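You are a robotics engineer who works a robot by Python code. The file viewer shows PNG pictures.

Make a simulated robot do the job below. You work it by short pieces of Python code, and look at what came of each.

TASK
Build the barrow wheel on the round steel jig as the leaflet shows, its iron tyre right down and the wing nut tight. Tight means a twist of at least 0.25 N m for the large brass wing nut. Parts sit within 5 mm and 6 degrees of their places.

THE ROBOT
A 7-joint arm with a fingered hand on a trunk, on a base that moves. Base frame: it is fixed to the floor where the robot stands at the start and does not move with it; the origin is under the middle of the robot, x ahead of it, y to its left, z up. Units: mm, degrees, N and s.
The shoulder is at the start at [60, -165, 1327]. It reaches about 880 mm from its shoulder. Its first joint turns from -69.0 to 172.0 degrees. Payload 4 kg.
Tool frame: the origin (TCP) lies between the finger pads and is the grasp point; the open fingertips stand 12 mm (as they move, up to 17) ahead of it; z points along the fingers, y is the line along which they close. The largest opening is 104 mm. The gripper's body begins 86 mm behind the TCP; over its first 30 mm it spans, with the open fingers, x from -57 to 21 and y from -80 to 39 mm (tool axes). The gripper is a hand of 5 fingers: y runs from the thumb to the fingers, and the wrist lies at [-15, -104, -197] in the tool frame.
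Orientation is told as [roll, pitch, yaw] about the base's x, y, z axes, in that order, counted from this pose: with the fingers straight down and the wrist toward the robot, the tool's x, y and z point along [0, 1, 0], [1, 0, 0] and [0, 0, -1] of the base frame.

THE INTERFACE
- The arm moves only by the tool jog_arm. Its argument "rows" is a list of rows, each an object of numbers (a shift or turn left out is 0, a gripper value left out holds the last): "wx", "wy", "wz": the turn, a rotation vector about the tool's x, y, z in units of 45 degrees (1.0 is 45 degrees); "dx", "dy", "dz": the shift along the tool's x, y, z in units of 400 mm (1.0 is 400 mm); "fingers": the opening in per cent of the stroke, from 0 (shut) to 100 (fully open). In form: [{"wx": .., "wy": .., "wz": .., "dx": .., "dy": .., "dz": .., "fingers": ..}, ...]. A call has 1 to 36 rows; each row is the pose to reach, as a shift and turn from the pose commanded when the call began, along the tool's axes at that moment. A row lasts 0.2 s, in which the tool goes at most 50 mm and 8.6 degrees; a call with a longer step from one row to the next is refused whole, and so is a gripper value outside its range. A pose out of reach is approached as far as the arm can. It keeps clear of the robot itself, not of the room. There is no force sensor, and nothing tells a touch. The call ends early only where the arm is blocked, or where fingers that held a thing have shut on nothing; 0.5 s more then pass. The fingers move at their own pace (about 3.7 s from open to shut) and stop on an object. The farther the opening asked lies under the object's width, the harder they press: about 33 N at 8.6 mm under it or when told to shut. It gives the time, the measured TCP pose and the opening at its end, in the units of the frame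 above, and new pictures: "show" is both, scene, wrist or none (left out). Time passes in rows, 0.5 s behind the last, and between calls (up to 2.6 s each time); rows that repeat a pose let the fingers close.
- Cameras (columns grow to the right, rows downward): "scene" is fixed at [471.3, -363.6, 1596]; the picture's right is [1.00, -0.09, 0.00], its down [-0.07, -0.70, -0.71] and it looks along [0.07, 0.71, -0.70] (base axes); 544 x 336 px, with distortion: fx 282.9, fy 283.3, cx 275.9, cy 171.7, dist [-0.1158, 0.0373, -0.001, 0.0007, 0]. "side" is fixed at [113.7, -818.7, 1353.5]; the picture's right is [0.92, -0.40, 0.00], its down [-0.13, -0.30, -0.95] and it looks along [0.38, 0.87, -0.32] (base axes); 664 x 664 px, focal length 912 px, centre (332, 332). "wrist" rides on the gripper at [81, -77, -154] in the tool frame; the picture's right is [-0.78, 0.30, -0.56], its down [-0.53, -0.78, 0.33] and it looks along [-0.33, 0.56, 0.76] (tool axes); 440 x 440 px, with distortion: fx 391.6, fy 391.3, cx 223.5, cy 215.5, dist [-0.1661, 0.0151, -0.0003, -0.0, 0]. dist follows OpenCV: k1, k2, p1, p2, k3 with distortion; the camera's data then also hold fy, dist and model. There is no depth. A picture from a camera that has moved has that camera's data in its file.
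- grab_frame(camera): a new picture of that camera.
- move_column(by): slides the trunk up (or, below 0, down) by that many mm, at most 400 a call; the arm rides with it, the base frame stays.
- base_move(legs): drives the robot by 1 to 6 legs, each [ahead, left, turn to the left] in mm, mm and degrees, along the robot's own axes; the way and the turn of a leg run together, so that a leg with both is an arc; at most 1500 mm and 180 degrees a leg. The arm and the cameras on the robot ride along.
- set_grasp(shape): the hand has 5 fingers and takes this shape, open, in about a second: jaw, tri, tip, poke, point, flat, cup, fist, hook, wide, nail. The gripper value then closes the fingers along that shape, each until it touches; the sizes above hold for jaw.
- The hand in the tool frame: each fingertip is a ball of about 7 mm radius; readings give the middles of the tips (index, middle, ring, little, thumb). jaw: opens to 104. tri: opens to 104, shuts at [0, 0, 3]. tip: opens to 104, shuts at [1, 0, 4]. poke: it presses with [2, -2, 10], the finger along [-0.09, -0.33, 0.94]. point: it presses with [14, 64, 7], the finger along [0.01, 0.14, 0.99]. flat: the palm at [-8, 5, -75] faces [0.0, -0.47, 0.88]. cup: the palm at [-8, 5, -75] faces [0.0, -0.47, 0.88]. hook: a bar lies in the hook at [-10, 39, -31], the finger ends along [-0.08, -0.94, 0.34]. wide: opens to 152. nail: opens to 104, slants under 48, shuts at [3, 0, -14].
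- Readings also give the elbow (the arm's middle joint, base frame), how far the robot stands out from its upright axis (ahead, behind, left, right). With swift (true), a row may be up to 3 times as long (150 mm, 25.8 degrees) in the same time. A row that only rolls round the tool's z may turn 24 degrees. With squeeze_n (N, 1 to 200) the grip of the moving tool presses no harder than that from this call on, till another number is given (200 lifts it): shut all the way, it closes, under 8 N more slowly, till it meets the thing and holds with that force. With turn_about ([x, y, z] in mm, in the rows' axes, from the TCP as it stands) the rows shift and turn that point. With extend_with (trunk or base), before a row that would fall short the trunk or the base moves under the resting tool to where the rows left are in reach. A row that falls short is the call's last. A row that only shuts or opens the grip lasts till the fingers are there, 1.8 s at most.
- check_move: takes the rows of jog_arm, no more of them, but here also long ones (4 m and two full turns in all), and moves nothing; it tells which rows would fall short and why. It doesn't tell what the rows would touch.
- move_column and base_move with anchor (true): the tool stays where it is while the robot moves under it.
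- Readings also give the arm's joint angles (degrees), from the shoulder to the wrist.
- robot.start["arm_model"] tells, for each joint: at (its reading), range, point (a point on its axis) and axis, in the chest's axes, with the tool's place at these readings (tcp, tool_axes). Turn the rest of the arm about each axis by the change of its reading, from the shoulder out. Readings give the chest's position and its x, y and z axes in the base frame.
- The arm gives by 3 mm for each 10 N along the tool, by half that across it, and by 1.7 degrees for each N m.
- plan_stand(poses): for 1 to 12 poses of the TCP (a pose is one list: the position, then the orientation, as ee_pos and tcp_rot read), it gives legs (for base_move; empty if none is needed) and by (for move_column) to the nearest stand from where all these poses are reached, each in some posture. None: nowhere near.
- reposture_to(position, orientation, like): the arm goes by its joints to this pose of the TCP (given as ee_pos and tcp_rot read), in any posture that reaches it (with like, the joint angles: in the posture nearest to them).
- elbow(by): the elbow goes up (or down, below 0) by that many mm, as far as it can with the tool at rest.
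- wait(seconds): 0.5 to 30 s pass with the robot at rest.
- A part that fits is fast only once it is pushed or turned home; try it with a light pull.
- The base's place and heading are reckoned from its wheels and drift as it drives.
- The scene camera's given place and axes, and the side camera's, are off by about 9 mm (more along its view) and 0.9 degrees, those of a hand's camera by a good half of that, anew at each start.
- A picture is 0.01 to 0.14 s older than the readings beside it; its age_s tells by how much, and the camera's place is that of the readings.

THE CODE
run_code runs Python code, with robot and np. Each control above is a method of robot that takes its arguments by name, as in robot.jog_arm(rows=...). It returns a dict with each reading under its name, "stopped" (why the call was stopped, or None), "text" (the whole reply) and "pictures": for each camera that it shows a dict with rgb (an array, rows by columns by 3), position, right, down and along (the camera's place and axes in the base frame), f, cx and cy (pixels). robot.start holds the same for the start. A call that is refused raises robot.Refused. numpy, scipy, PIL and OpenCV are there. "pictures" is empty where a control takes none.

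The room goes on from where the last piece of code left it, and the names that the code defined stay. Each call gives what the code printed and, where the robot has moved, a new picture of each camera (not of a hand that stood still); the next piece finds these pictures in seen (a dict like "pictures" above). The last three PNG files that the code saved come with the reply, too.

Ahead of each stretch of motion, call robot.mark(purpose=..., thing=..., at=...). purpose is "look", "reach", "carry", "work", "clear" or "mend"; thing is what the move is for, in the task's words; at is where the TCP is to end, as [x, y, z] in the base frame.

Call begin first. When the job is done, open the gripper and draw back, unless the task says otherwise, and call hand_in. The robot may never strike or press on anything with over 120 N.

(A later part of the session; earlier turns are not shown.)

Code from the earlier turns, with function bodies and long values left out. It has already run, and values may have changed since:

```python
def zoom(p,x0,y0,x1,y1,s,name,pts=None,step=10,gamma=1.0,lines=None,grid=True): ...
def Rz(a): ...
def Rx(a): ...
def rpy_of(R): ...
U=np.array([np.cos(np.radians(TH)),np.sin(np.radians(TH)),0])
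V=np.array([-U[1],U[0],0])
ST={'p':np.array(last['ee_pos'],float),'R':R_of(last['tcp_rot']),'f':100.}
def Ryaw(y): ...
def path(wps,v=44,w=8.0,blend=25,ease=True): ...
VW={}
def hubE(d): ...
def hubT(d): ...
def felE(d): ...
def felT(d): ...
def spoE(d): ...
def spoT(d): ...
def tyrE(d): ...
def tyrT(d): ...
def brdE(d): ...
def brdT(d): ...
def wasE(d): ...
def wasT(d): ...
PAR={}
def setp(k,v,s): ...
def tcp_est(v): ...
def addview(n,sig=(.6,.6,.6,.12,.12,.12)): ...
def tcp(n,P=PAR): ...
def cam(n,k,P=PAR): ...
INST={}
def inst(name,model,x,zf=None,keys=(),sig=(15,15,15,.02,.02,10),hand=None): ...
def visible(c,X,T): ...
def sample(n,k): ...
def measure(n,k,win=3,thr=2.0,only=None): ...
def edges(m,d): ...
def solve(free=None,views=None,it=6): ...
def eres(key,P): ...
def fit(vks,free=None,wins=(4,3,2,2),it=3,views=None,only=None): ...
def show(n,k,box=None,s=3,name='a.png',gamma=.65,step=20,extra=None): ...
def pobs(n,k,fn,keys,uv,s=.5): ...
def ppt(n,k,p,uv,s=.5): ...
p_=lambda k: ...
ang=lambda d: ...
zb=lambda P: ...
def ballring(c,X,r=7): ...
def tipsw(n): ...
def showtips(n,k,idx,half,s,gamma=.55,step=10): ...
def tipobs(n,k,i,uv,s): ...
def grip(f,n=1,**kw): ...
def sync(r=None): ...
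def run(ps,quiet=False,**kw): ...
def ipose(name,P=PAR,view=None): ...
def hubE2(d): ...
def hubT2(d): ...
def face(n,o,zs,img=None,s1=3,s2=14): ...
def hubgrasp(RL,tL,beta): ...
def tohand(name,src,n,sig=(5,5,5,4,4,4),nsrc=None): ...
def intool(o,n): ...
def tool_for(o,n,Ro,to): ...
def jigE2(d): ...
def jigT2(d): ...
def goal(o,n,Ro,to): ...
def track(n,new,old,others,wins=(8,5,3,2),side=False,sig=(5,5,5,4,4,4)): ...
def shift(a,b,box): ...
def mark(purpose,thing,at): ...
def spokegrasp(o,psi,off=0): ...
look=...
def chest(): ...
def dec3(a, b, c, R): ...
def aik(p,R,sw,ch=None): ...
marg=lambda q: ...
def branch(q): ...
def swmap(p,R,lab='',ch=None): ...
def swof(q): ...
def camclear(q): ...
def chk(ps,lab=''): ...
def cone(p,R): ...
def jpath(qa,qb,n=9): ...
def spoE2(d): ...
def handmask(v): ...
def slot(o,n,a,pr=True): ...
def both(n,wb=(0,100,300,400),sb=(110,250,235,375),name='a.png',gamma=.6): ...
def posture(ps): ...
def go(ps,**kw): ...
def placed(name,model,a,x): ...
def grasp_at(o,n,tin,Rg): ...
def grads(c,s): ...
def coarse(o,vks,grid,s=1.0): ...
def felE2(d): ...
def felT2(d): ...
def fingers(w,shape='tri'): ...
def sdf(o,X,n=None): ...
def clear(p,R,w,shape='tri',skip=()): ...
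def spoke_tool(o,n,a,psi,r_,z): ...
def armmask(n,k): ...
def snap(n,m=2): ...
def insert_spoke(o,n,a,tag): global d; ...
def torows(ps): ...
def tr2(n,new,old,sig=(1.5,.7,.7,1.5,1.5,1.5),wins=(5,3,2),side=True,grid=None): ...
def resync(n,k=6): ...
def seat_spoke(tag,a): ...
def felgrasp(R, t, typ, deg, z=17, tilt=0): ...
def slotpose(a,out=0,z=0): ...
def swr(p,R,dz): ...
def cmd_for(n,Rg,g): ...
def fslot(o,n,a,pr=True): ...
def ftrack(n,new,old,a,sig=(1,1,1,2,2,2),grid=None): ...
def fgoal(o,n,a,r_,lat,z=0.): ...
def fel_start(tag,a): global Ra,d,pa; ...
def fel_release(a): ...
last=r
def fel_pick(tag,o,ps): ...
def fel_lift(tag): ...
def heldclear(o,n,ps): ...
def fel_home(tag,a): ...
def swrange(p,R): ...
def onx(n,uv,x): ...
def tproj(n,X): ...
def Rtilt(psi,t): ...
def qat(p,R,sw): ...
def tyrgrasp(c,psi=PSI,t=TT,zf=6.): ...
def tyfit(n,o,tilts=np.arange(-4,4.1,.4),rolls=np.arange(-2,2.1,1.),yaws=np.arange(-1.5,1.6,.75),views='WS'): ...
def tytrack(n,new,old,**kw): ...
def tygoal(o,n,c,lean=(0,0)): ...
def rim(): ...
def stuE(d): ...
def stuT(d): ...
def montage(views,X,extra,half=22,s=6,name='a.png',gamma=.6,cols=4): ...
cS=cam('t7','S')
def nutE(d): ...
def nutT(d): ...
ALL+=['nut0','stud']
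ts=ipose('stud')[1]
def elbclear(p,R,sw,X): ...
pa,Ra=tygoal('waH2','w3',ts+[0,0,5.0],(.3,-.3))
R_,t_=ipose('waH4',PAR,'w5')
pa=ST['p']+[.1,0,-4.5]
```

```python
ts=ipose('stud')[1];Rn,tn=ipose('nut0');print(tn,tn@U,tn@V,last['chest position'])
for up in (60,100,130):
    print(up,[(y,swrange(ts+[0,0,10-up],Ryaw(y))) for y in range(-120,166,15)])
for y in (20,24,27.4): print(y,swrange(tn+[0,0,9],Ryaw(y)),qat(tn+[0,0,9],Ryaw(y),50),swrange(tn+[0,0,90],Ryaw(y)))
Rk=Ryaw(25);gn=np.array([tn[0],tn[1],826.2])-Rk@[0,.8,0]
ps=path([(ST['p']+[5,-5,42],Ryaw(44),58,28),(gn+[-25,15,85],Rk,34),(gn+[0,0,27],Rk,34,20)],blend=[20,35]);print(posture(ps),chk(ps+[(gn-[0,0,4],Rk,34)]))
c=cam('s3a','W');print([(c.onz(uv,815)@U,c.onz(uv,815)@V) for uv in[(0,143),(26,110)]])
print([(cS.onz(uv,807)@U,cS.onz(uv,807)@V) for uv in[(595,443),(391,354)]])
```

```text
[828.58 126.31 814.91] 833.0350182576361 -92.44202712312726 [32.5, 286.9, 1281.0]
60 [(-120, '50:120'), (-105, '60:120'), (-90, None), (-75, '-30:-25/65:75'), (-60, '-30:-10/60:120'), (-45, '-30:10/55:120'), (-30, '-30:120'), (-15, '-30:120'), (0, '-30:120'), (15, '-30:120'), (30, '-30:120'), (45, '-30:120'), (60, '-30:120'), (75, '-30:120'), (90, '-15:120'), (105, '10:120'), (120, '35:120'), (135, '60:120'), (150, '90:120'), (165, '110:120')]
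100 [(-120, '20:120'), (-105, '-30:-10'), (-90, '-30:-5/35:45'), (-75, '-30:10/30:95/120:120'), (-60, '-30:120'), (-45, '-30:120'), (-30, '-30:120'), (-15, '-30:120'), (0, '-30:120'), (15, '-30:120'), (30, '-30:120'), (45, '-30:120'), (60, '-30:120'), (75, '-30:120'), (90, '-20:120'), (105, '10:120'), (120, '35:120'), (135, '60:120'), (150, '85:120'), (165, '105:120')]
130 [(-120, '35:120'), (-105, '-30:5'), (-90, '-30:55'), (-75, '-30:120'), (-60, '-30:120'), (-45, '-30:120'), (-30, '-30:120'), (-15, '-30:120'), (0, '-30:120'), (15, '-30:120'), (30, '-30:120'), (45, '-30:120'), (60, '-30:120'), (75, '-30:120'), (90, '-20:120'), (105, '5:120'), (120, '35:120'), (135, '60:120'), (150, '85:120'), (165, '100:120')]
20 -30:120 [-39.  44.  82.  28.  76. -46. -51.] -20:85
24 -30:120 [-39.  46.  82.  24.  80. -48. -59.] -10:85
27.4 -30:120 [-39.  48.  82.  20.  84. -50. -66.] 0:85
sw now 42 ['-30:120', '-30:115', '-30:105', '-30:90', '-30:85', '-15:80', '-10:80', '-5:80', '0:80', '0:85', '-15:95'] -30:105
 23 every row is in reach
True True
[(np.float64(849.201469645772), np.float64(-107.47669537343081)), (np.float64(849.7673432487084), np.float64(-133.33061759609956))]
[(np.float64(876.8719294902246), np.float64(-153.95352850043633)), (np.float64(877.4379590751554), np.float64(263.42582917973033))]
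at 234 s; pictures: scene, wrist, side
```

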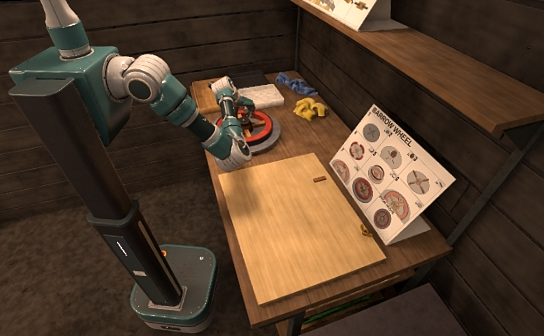

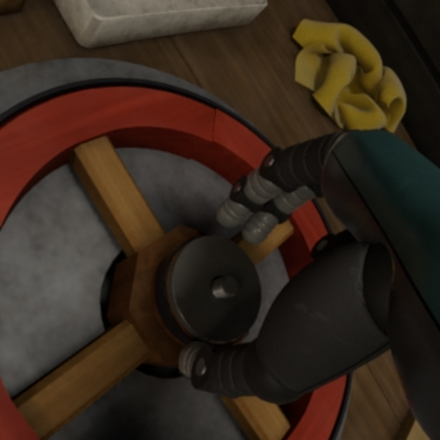

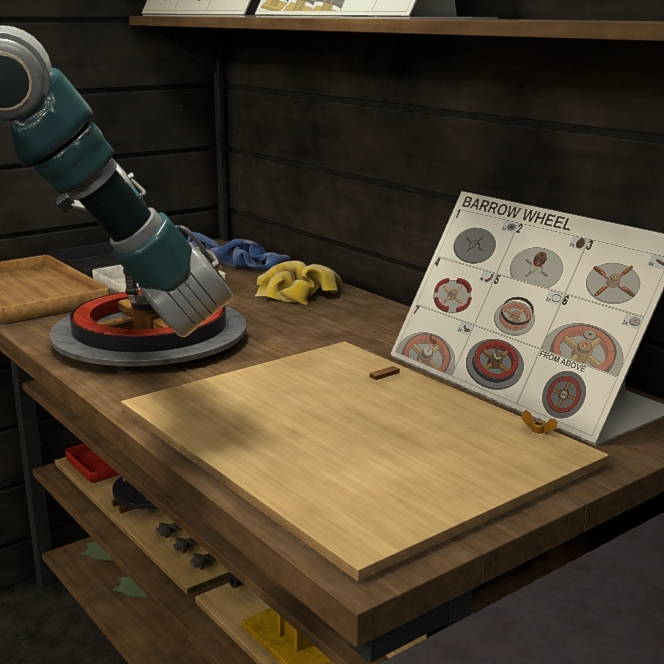

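```python
mark('reach','wing nut',gn);r=run(ps);look('n1');print(PAR['o_nut0'],PAR['nut'],last['chest position'])
show('n1','W',(120,190,320,390),5,'a.png');show('n1','S',(490,350,590,450),9,'b.png')
```

```text
t 239.4 pos [825.2, 123.4, 858.1] rot [-0.1, 0.2, 24.8] w 35.2 | err [-2.65 -2.58  4.9 ] [-0.17  0.14 -0.2 ] q [-43.9, 42.6, 83.8, 42.5, 72.1, -53.7, -42.3] elb [420.3, 125.6, 1110.7] ["joints allow a turn about the tool's z of: [110.0, -10.0]"] None
 tips [[8.0, 24.8, 3.8], [-9.0, 24.0, 4.3], [-25.5, -7.2, -55.7], [-37.1, -7.7, -62.1], [0.4, -25.6, 1.9]]
view [ 0.47  0.16  0.3  -0.02 -0.    0.02] tcp-cmd [-2.85 -2.13  5.01] M [-3.06  1.48  4.28 -0.59  0.44 -0.02]
[828.53 126.28 814.93   0.    -0.   -62.54] [ 9.45 10.06  5.39  2.14 17.22  3.94 25.56 11.6  26.17 19.57 22.06 23.98 14.73 21.95  9.39 12.29] [35.2, 282.2, 1281.1]
at 239 s; pictures: scene, wrist, side, a.png, b.png
```

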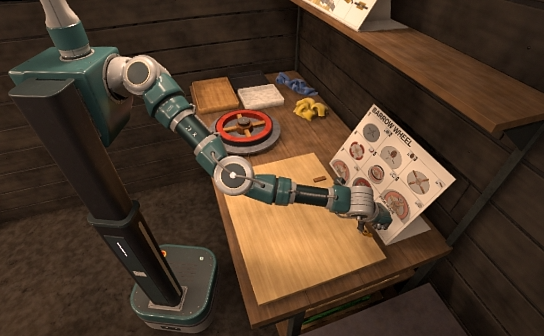

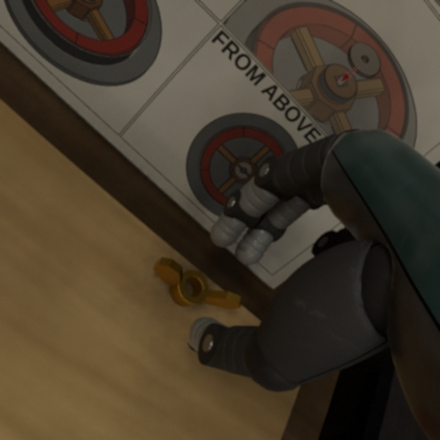

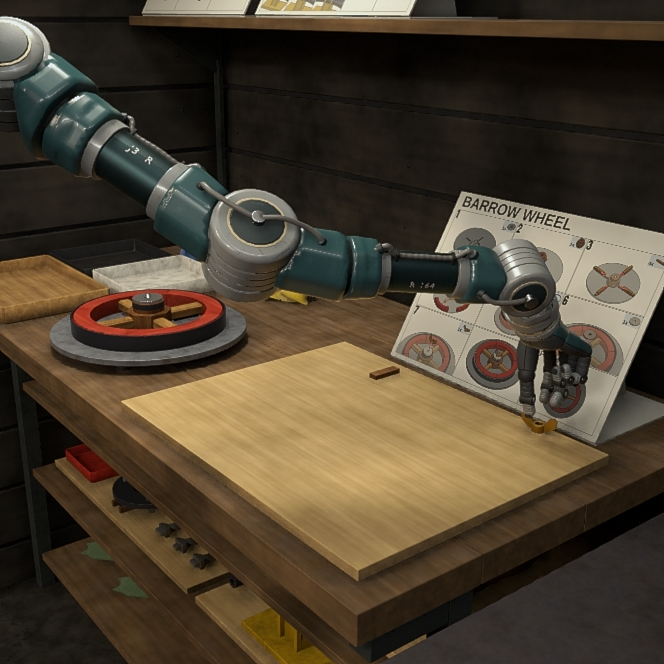

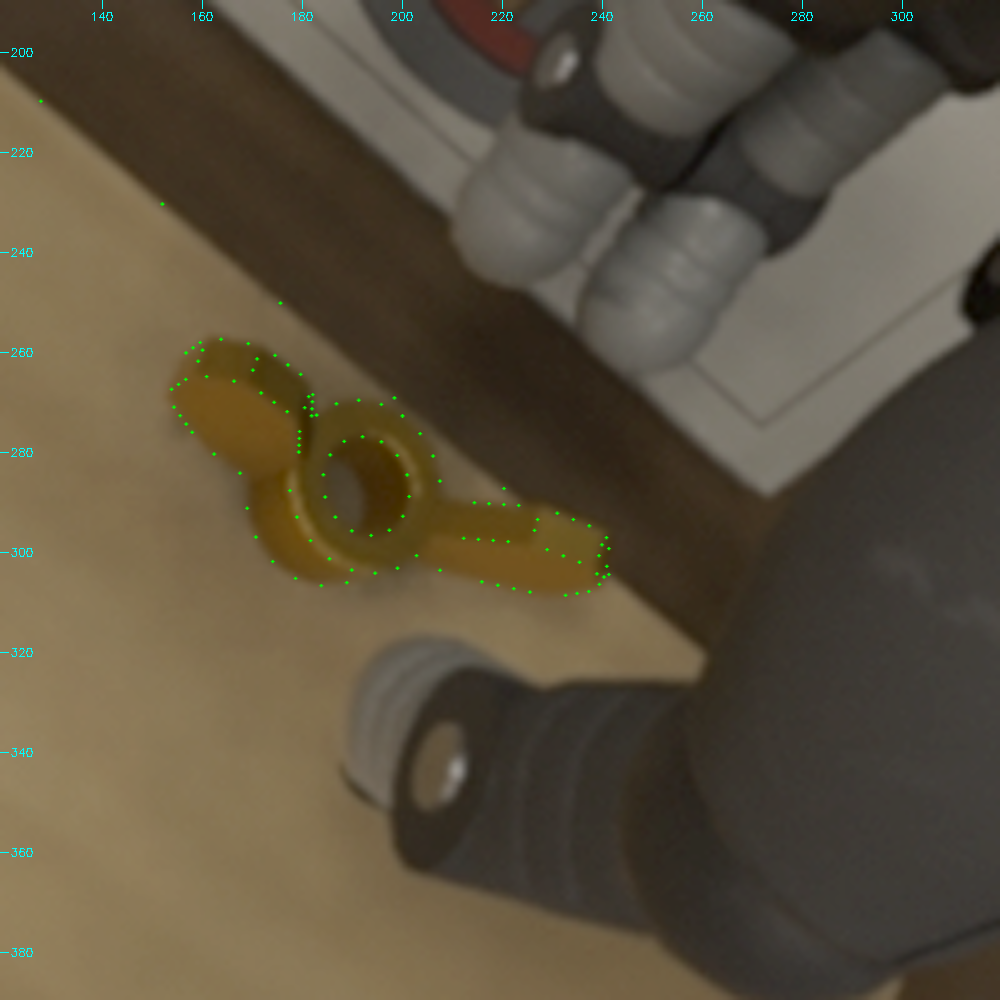

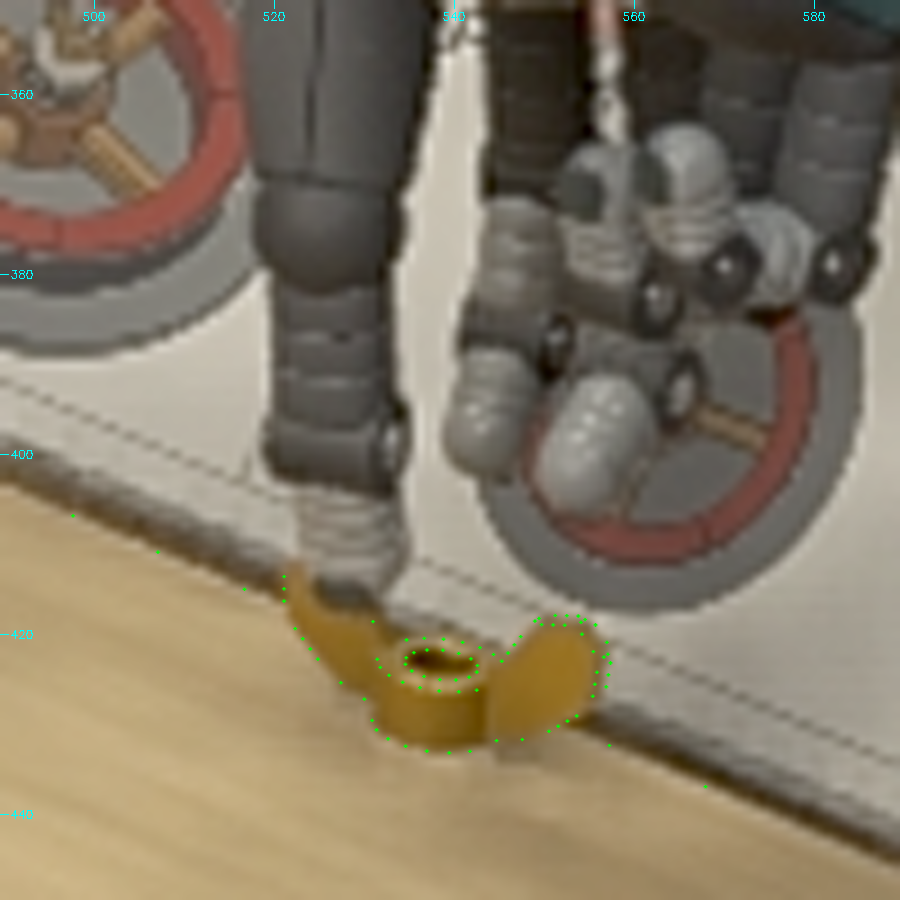

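```python
Rk=Ryaw(26);tn=ipose('nut0')[1];gn=np.array([tn[0],tn[1],825.8])-Rk@[0,.5,0]
v=VW['n1'];Rg=Rk@tcp('n1')[0].T@v['cR'];g=gn+(v['cp']-tcp('n1')[1])*.92
r=run(path([(g,Rg,28,12)]))
look('n2',glob=False);print(tcp('n2')[1]-gn,intool('nut0','n2')[1],np.array(last['fingertips'])[[0,1,4]]@tcp('n2')[0].T+tcp('n2')[1]-tn)
show('n2','W',(150,210,310,370),5,'a.png');show('n2','S',(500,380,580,450),10,'b.png')
```

```text
t 240.5 pos [830.5, 125.9, 825.3] rot [0.2, 0.1, 26.2] w 30.0 | err [-0.2  -2.12  4.11] [-0.12  0.4   0.05] q [-38.8, 47.0, 83.3, 29.7, 74.7, -51.2, -53.4] elb [443.1, 154.1, 1111.0] ["joints allow a turn about the tool's z of: [110.0, 0.0]"] None
 tips [[8.3, 22.9, 4.1], [-9.0, 22.1, 3.8], [-25.5, -7.2, -55.7], [-37.1, -7.7, -62.1], [0.4, -19.0, 2.0]]
view [ 0.07  0.02  0.06  0.04 -0.02 -0.03] tcp-cmd [-0.35 -2.36  5.6 ] M [-3.06  1.48  4.28 -0.59  0.44 -0.02]
[ 2.27 -0.4   1.  ] [ 1.32 -1.36 11.87] [[ 18.73  16.92   7.78]
 [ 25.62   1.03   8.03]
 [-15.42  -8.62   9.87]]
at 240 s; pictures: scene, wrist, side, a.png, b.png
```

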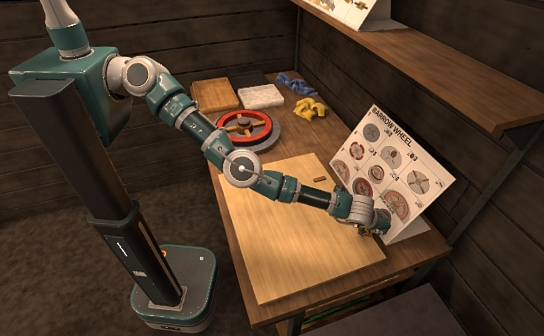

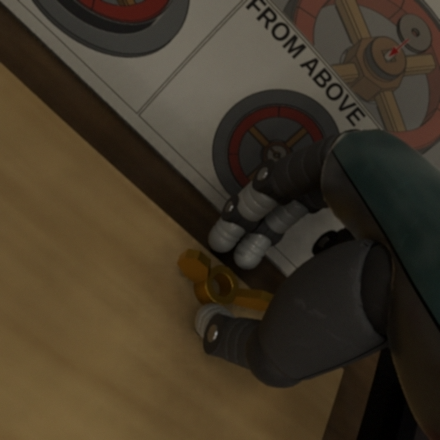

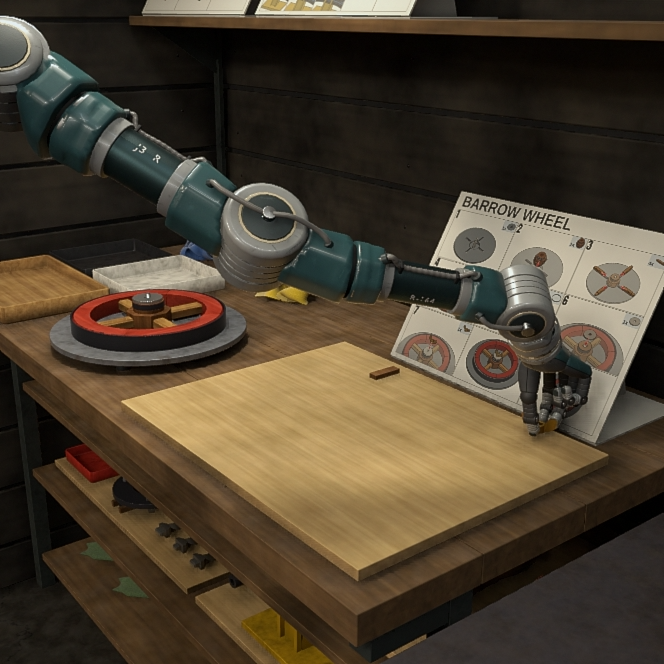

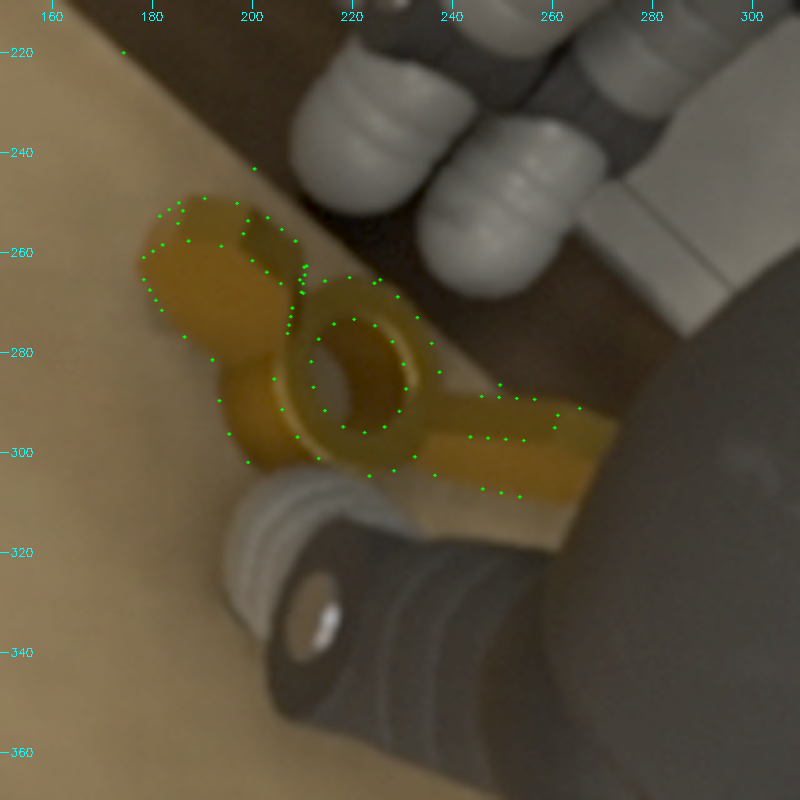

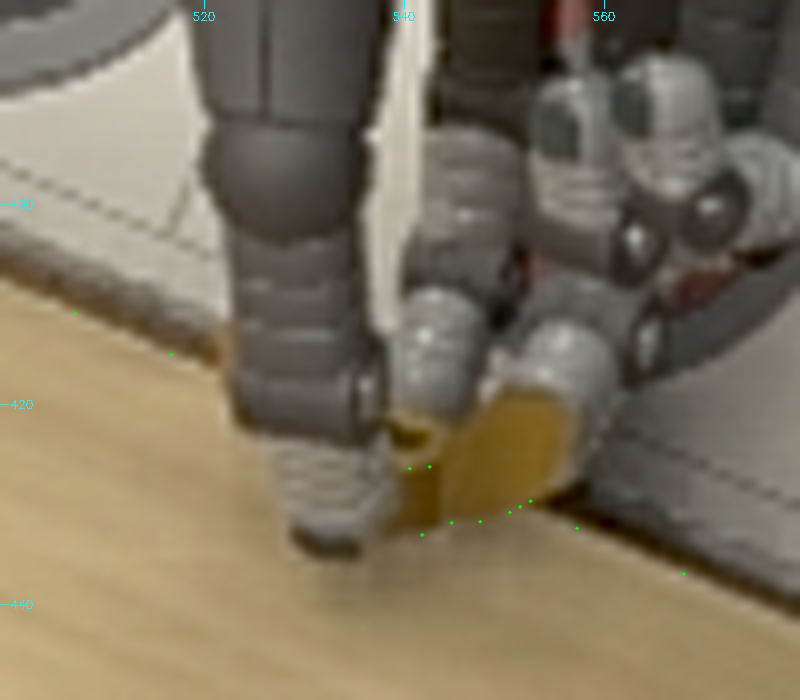

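```python
g=ST['p']+[-1.3,1.0,-1.3];Rg=ST['R']@Rx(-2)
r=run([(g,Rg,28),(g,Rg,0)],squeeze_n=11);ALL.remove('nut0')
tr2('n3','nuH','nut0',sig=(2,2,1,4,4,5),side=False,grid={0:np.arange(-2,2.1,.5),1:np.arange(-2,2.1,.5),5:np.arange(-9,9.1,3.)})
def nutrep(o,n):
    R,t=ipose(o,PAR,n);T=(np.array(VW[n]['r']['fingertips'])[[0,1,4]]@tcp(n)[0].T+tcp(n)[1]-t)@R
    print('nut',t,'to stud',t-ts,'lean',np.degrees(R[:2,2]),'wings',ang(R[:,0]),'tips in nut',T.round(1).tolist());return R,t
nutrep('nuH','n3')
show('n3','W',(150,210,310,370),5,'a.png');show('n3','S',(500,380,580,450),10,'b.png')
```

```text
t 242.5 pos [828.0, 126.3, 827.5] rot [0.3, -1.8, 26.4] w 10.3 | err [-1.4  -2.72  7.61] [-0.07  0.53  0.27] q [-38.7, 45.4, 84.2, 31.7, 75.3, -50.8, -54.2] elb [436.2, 150.3, 1104.6] ["joints allow a turn about the tool's z of: [110.0, 0.0]"] None
 tips [[9.1, 10.8, 4.2], [-8.5, 7.6, 2.7], [-24.8, -6.8, -61.3], [-36.4, -8.2, -67.1], [-1.1, -16.1, 3.1]]
in tool [ 2.35 -0.52 12.15] turned [ 0.01 -1.04  0.26] sd [0.34 0.44 0.72 0.55 0.85 0.39] view [-0.05 -0.01 -0.04 -0.01 -0.    0.01] tcp-cmd [-1.47 -3.16  7.51]
nut [826.73 127.95 815.25] to stud [ 403.79 -594.57  -71.03] lean [-0.93 -0.46] wings -62.26596080247146 tips in nut [[-6.5, 11.4, 8.1], [11.1, 7.7, 9.5], [3.1, -15.8, 8.8]]
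at 243 s; pictures: scene, wrist, side, a.png, b.png
```

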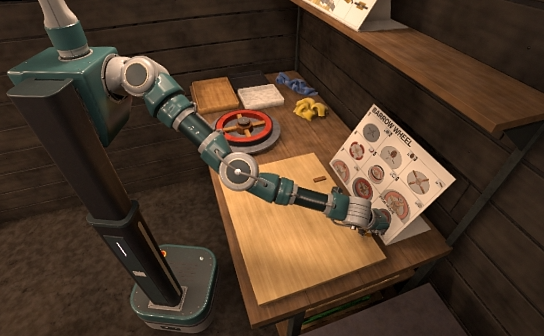

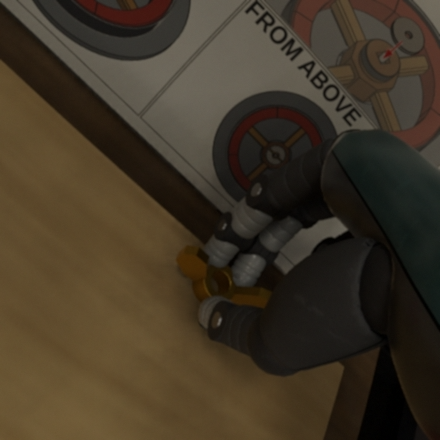

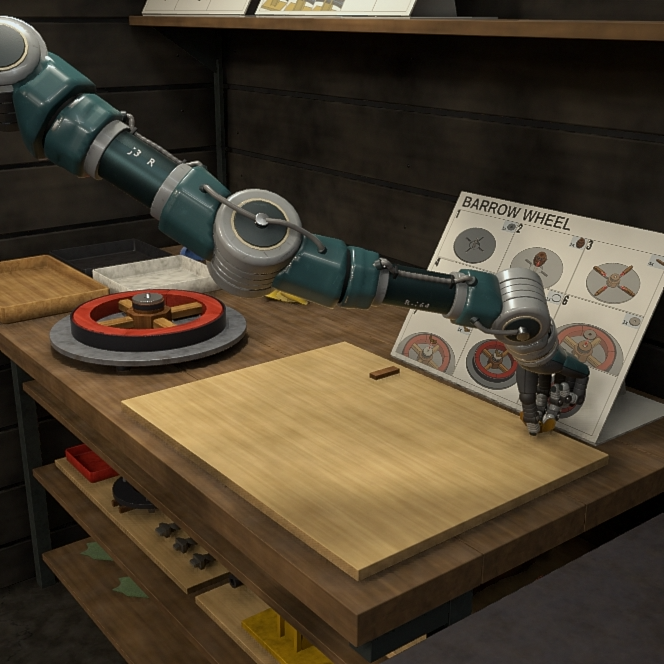

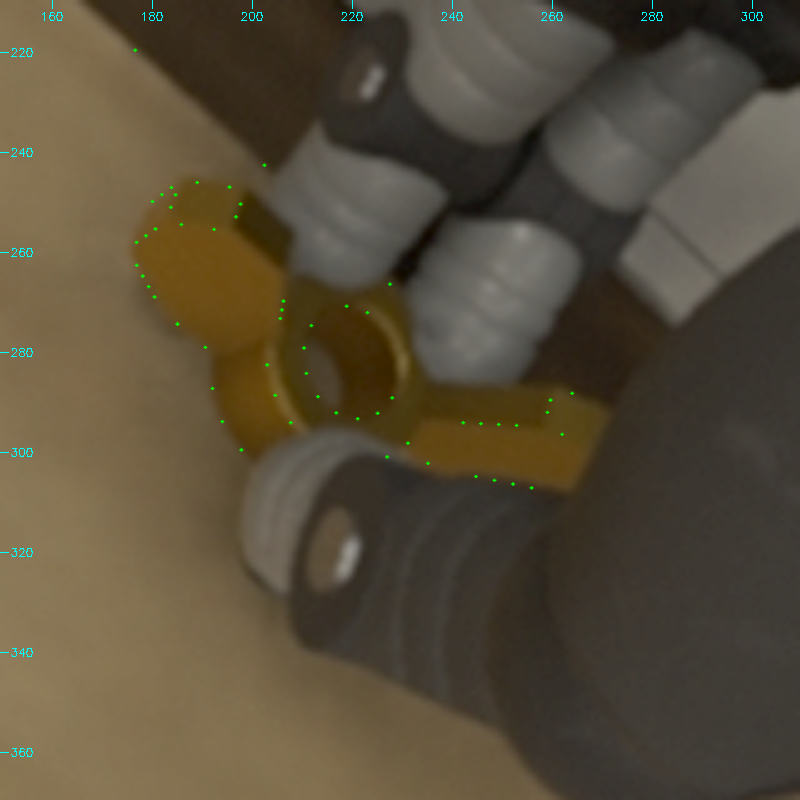

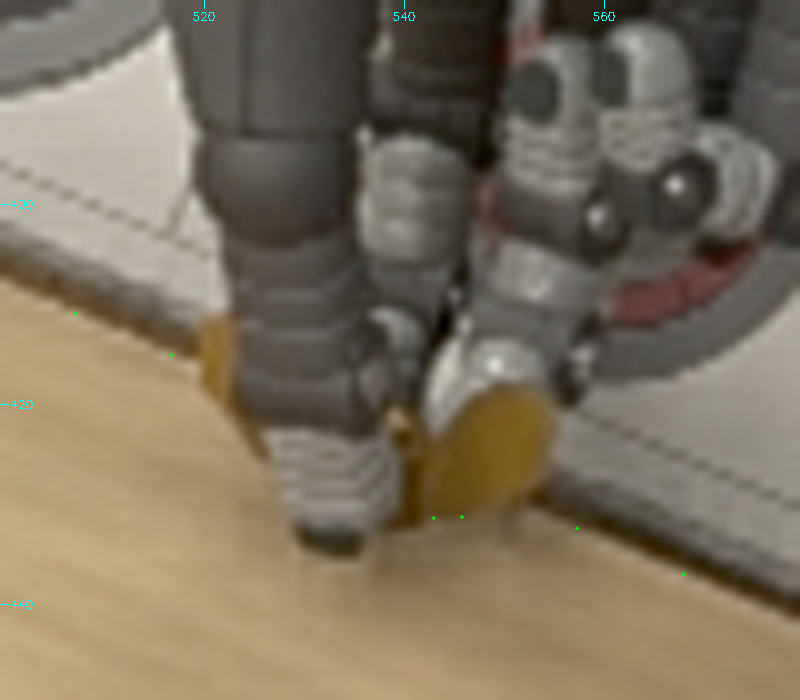

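```python
mark('carry','wing nut',ts+[0,0,11])
r=run(path([(ST['p']+[-1,0,26],ST['R'],0,8)]))
tr2('n4','nuH2','nuH',sig=(1,1,1,5,5,5),side=False,grid={3:np.arange(-9,9.1,3.),4:np.arange(-9,9.1,3.),5:np.arange(-9,9.1,3.)})
nutrep('nuH2','n4')
show('n4','W',(150,210,310,370),5,'a.png');show('n4','S',(500,365,580,435),10,'b.png')
```

```text
t 244.4 pos [828.8, 127.6, 848.7] rot [0.4, -2.0, 26.1] w 8.6 | err [ 0.4  -1.42  2.81] [ 0.11  0.4  -0.03] q [-41.5, 42.9, 84.6, 39.7, 74.0, -52.3, -47.9] elb [422.7, 136.3, 1102.3] ["joints allow a turn about the tool's z of: [120.0, -10.0]"] None
 tips [[8.7, 11.6, 4.3], [-8.7, 8.4, 4.1], [-24.6, -5.1, -64.4], [-37.0, -5.5, -69.9], [0.1, -14.7, 2.8]]
in tool [ 2.64 -0.18 12.42] turned [ 0.69  2.55 -0.63] sd [0.31 0.4  0.62 0.59 0.81 0.4 ] view [ 0.02  0.01  0.01 -0.02 -0.01  0.03] tcp-cmd [ 0.4  -1.41  2.82]
nut [827.84 130.16 836.31] to stud [ 404.89 -592.37  -49.98] lean [ 1.52 -0.14] wings -63.12825656857442 tips in nut [[-6.0, 11.4, 8.7], [11.4, 7.9, 8.9], [2.3, -15.1, 8.8]]
at 244 s; pictures: scene, wrist, side, a.png, b.png
```

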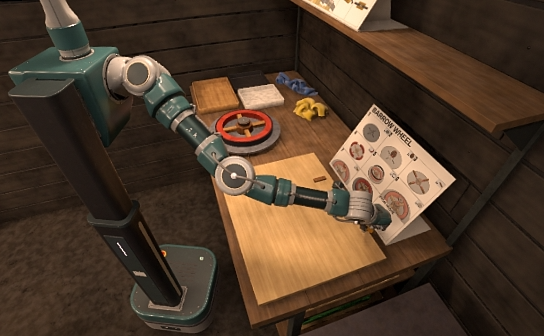

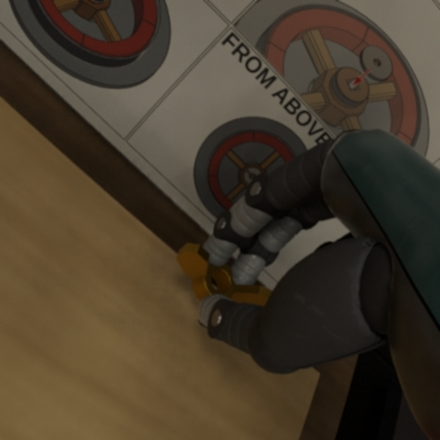

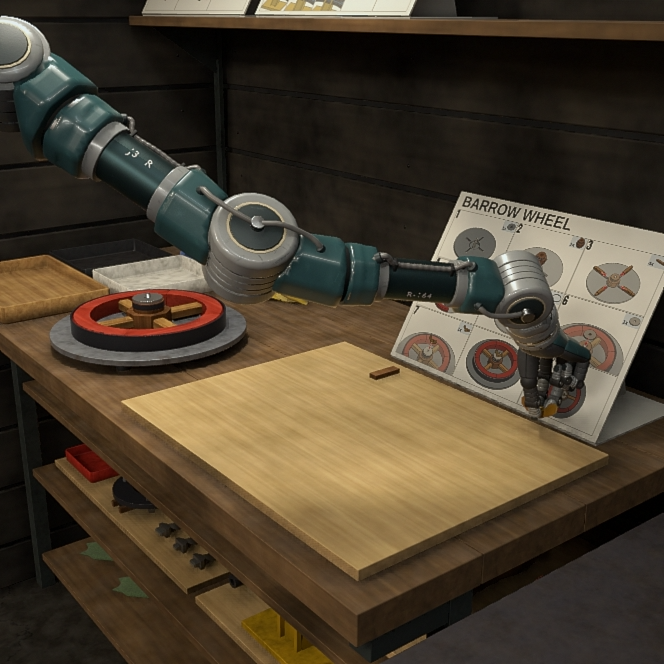

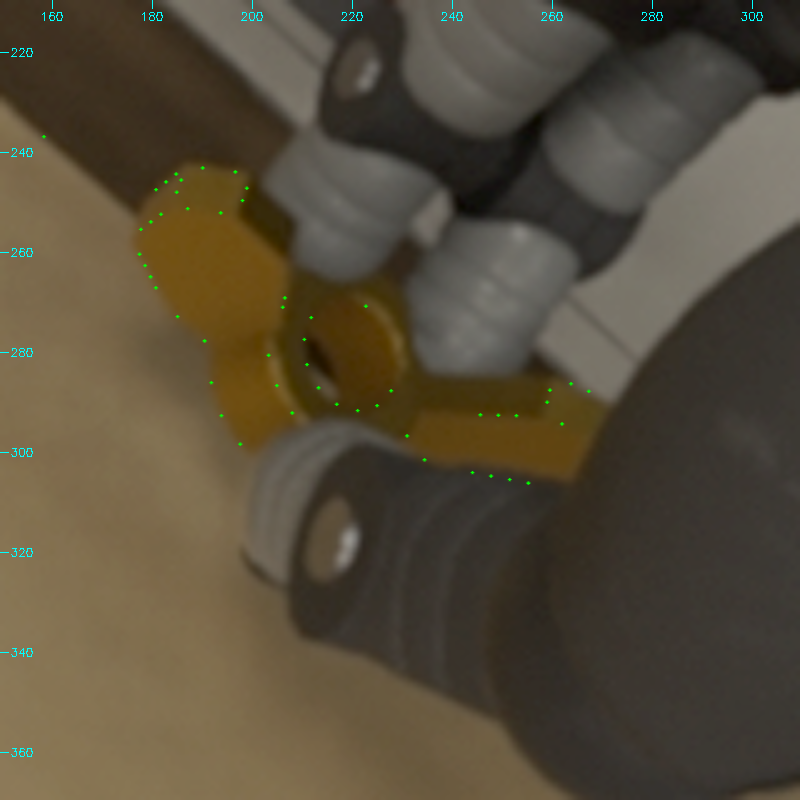

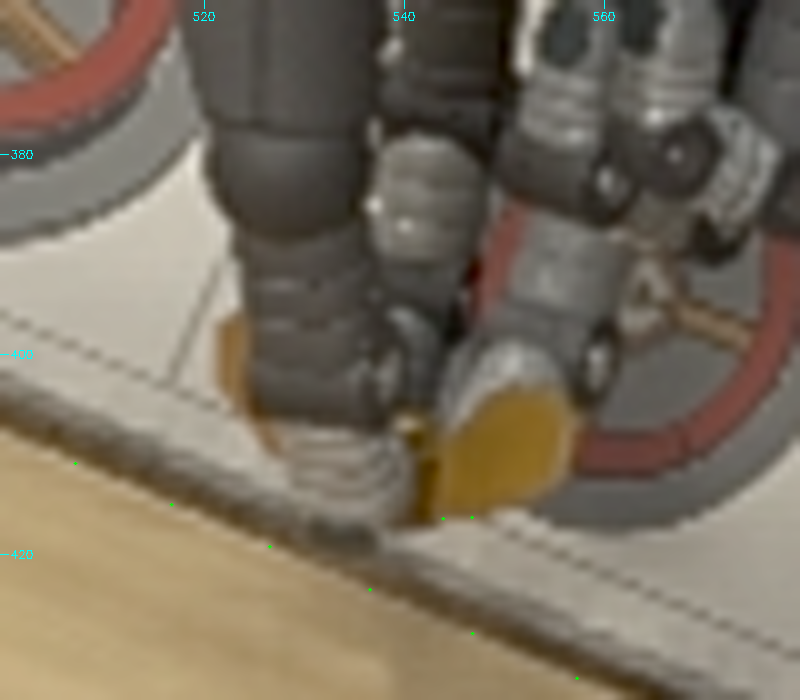

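```python
r=robot.move_column(by=112);print(r['text'][:400]);dz=r['chest position'][2]-last['chest position'][2];print(dz,r['ee_pos'],r['tcp_rot'],r['gripper_width']);last=r
ST['p']=ST['p']+[0,0,112]
def nutcmd(o,n,yaw,c,corr=True):
    R,t=ipose(o,PAR,n);y0=ang(tcp(n)[0][:,1]);Ro=Rz(ang(R[:,0])+yaw-y0)
    if corr: return goal(o,n,Ro,c)
    Rt,p=tool_for(o,n,Ro,c);return p,Rt
ph,Rt=nutcmd('nuH2','n4',112,ts+[0,0,9],False);ph=ph-[0,0,2];print(ph,rpy_of(Rt))
p0=ST['p'];ps=path([(np.array([600,450,955]),Ryaw(45),0),(ph+[0,0,42],Rt,0),(ph,Rt,0,14)],blend=[80,22]);print(posture(ps),chk(ps))
```

```text
time: 246.4
ee_pos: [829.9, 127.8, 960.0]
tcp_rot: [0.3, -2.2, 26.3]
gripper_width: 8.6
shape: tri
fingertips: [[8.7, 11.6, 4.3], [-8.7, 8.4, 4.1], [-24.6, -5.1, -64.4], [-37.0, -5.5, -69.9], [0.1, -14.7, 2.8]]
joint angles: [-41.7, 42.6, 84.5, 40.4, 74.0, -52.4, -47.5]
elbow: [421.7, 135.7, 1213.2]
trunk travel left (down, up): [-888.0, 22.0]
robot x, y, heading: [27.6, 284.6, 82.0]
stands out: [
112.59999999999991 [829.9, 127.8, 960.0] [0.3, -2.2, 26.3] 8.6
[425.5  722.98 905.72] [ -0.46  -3.28 112.03]
sw now 50 ['-10:100', '0:90', '0:90', '-5:90', '-10:90', '-10:95', '0:105', '5:120', '15:120', '20:120', '20:120'] 20:120
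 22 every row is in reach
True True
at 246 s; pictures: scene, wrist, side
```

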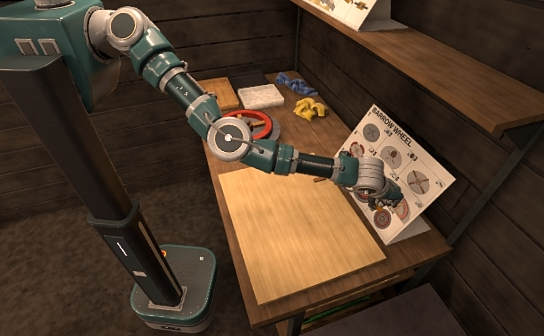

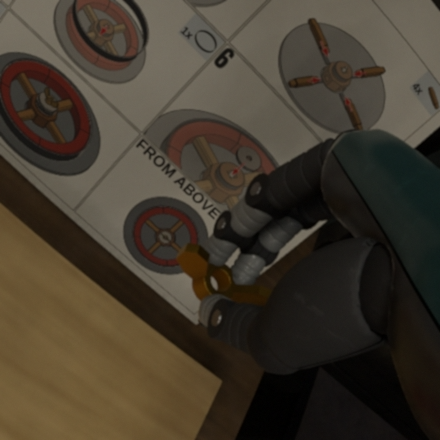

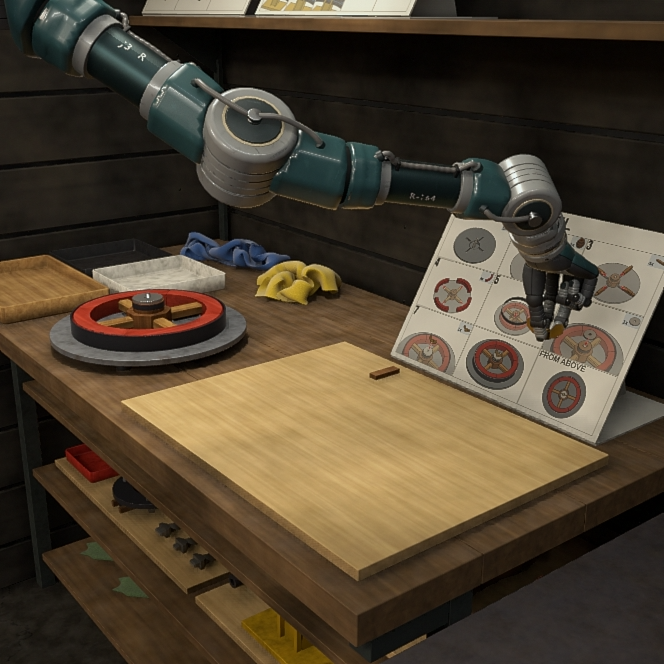

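```python
r=run(ps)
def ntrack(n,new,old,sig=(.4,.4,.4,2,2,2),grid=None):
    tr2(n,new,old,sig=sig,side=False,grid=grid);return nutrep(new,n)
def nshow(n,o):
    show(n,'W',(150,210,310,370),5,'a.png');R,t=ipose(o,PAR,n);show(n,'S',(115,255,185,315),13,'b.png',extra=edges('nut',PAR['nut'])[30:44,:3]@R.T+t)
ntrack('n5','nuH3','nuH2');nshow('n5','nuH3')
```

```text
t 251.9 pos [424.3, 721.5, 906.8] rot [-0.3, -3.3, 112.0] w 8.3 | err [-1.2  -1.48  1.08] [-0.05  0.16 -0.02] q [-1.4, 33.3, 6.8, 88.9, 58.9, -59.4, -43.1] elb [389.0, 311.0, 1111.1] ["joints allow a turn about the tool's z of: [120.0, -150.0]"] None
 tips [[8.7, 11.6, 4.3], [-8.7, 8.4, 4.1], [-25.6, -4.0, -66.4], [-37.0, -5.5, -69.9], [0.1, -14.7, 2.8]]
in tool [ 2.66 -0.45 12.52] turned [ 1.32 -0.9  -0.01] sd [0.2  0.22 0.31 0.44 0.63 0.31] view [ 0.61 -0.17 -0.86  0.14 -0.05 -0.13] tcp-cmd [-0.25 -2.1   1.2 ]
nut [422.78 720.21 894.36] to stud [-0.16 -2.31  8.08] lean [ 1.53 -0.48] wings 22.648843477306485 tips in nut [[-6.2, 11.8, 8.5], [11.2, 8.3, 9.1], [2.1, -14.7, 9.2]]
at 252 s; pictures: scene, wrist, side, a.png, b.png
```

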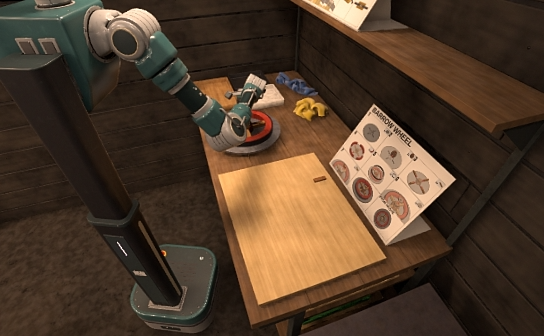

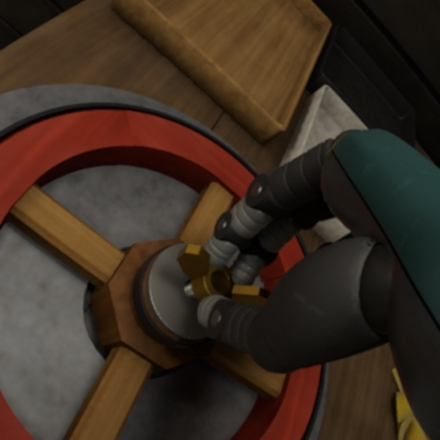

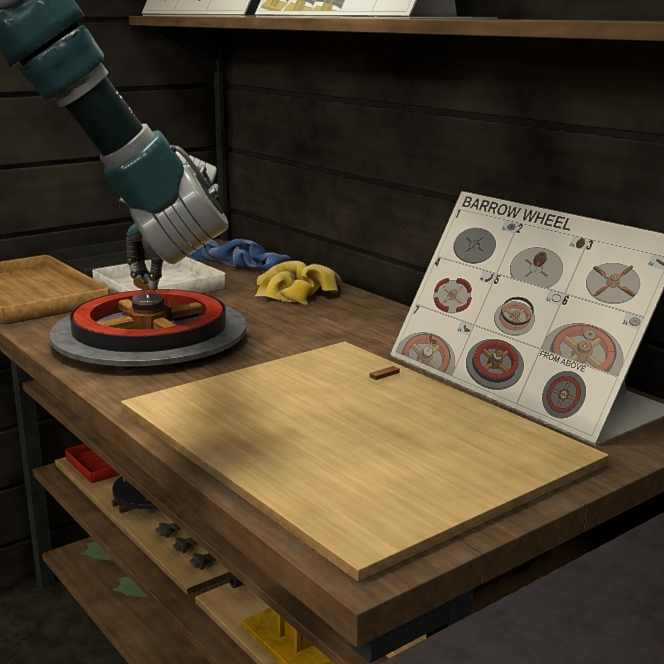

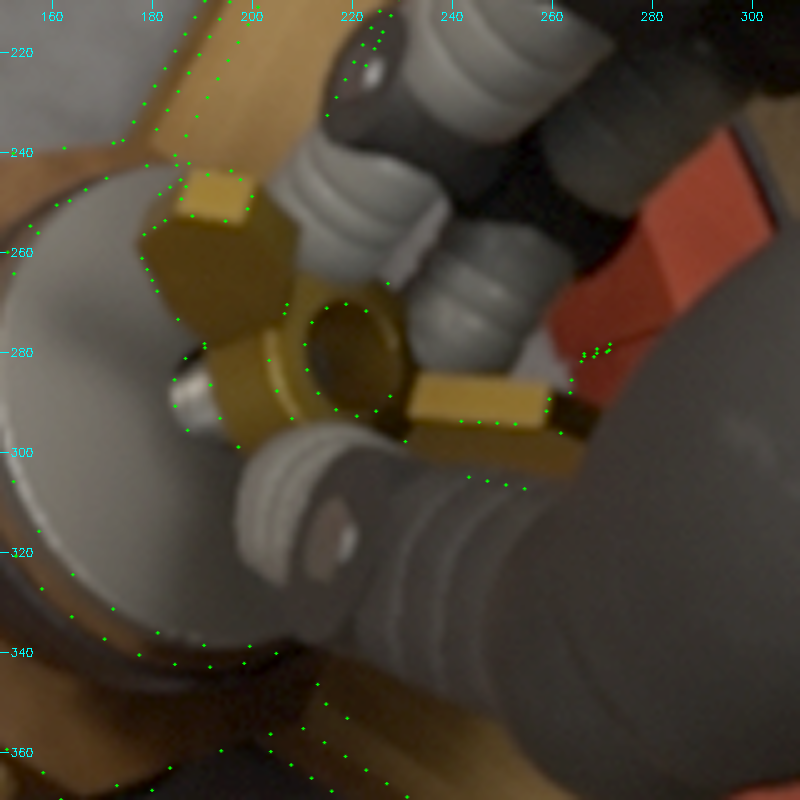

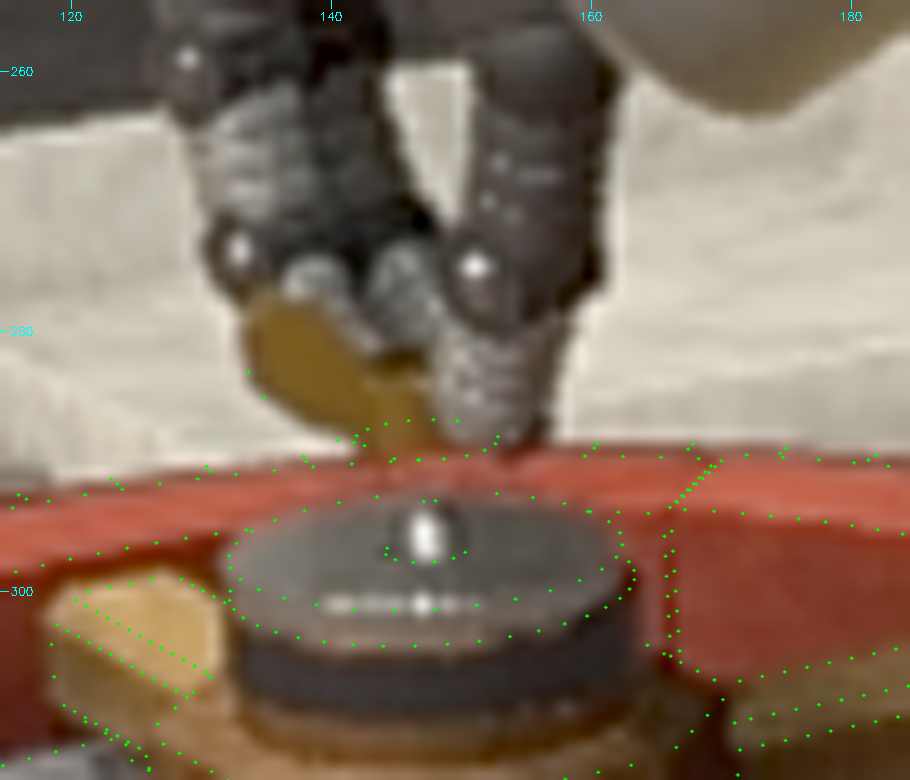

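```python
pa,Ra=tygoal('nuH3','n5',ts+[0,0,0.5],(.4,-.1))
r=run(path([(pa,Ra,0,4)]),quiet=True)
R_,t_=ntrack('n6','nuH4','nuH3',sig=(.2,.2,.2,1,1,1));e=t_-ts;o,n='nuH4','n6'
if np.hypot(*e[:2])<1.6:
    pb=ST['p']-[.85*e[0],.85*e[1],e[2]+3.0]
    r=run(path([(np.r_[pb[:2],ST['p'][2]-.5],Ra,0,2.5),(pb,Ra,0,2)],blend=0),quiet=True)
    ntrack('n7','nuH5','nuH4',sig=(.5,.5,1,3,3,2));o,n='nuH5','n7'
nshow(n,o)
```

```text
t 252.7 pos [425.5, 725.0, 900.3] rot [-1.2, -2.2, 112.1] w 8.3 | err [ 0.09 -0.38  2.12] [-0.35  0.05  0.03] q [-0.4, 33.0, 5.6, 87.8, 57.2, -59.1, -42.8] elb [388.7, 314.7, 1105.9] ["joints allow a turn about the tool's z of: [110.0, -150.0]"] None
in tool [ 2.7  -0.44 12.52] turned [ 0.01 -0.04 -0.08] sd [0.14 0.14 0.17 0.35 0.49 0.29] view [ 0.37 -0.47 -0.1   0.17  0.01 -0.13] tcp-cmd [ 0.62 -1.35  2.08]
nut [423.76 723.19 887.68] to stud [0.82 0.67 1.39] lean [0.45 0.19] wings 22.58557780783588 tips in nut [[-6.1, 11.8, 8.5], [11.2, 8.3, 9.1], [2.1, -14.7, 9.2]]
t 253.6 pos [425.3, 724.9, 897.4] rot [-1.2, -2.2, 112.1] w 8.4 | err [0.59 0.09 3.61] [-0.35  0.05  0.03] q [-0.4, 32.8, 5.4, 87.3, 57.2, -58.7, -43.2] elb [390.5, 313.9, 1111.5] ["joints allow a turn about the tool's z of: [110.0, -150.0]"] None
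in tool [ 2.81 -0.61 12.4 ] turned [-0.4  -0.88  0.19] sd [0.27 0.32 0.51 0.53 0.68 0.32] view [ 0.12 -0.27 -0.42  0.13 -0.02 -0.1 ] tcp-cmd [ 0.62 -1.03  3.06]
nut [423.03 722.75 884.37] to stud [ 0.09  0.22 -1.92] lean [ 0.39 -0.79] wings 22.78229284569826 tips in nut [[-6.5, 11.6, 8.5], [11.8, 8.0, 9.6], [1.8, -14.7, 9.2]]
at 254 s; pictures: scene, wrist, side, a.png, b.png
```

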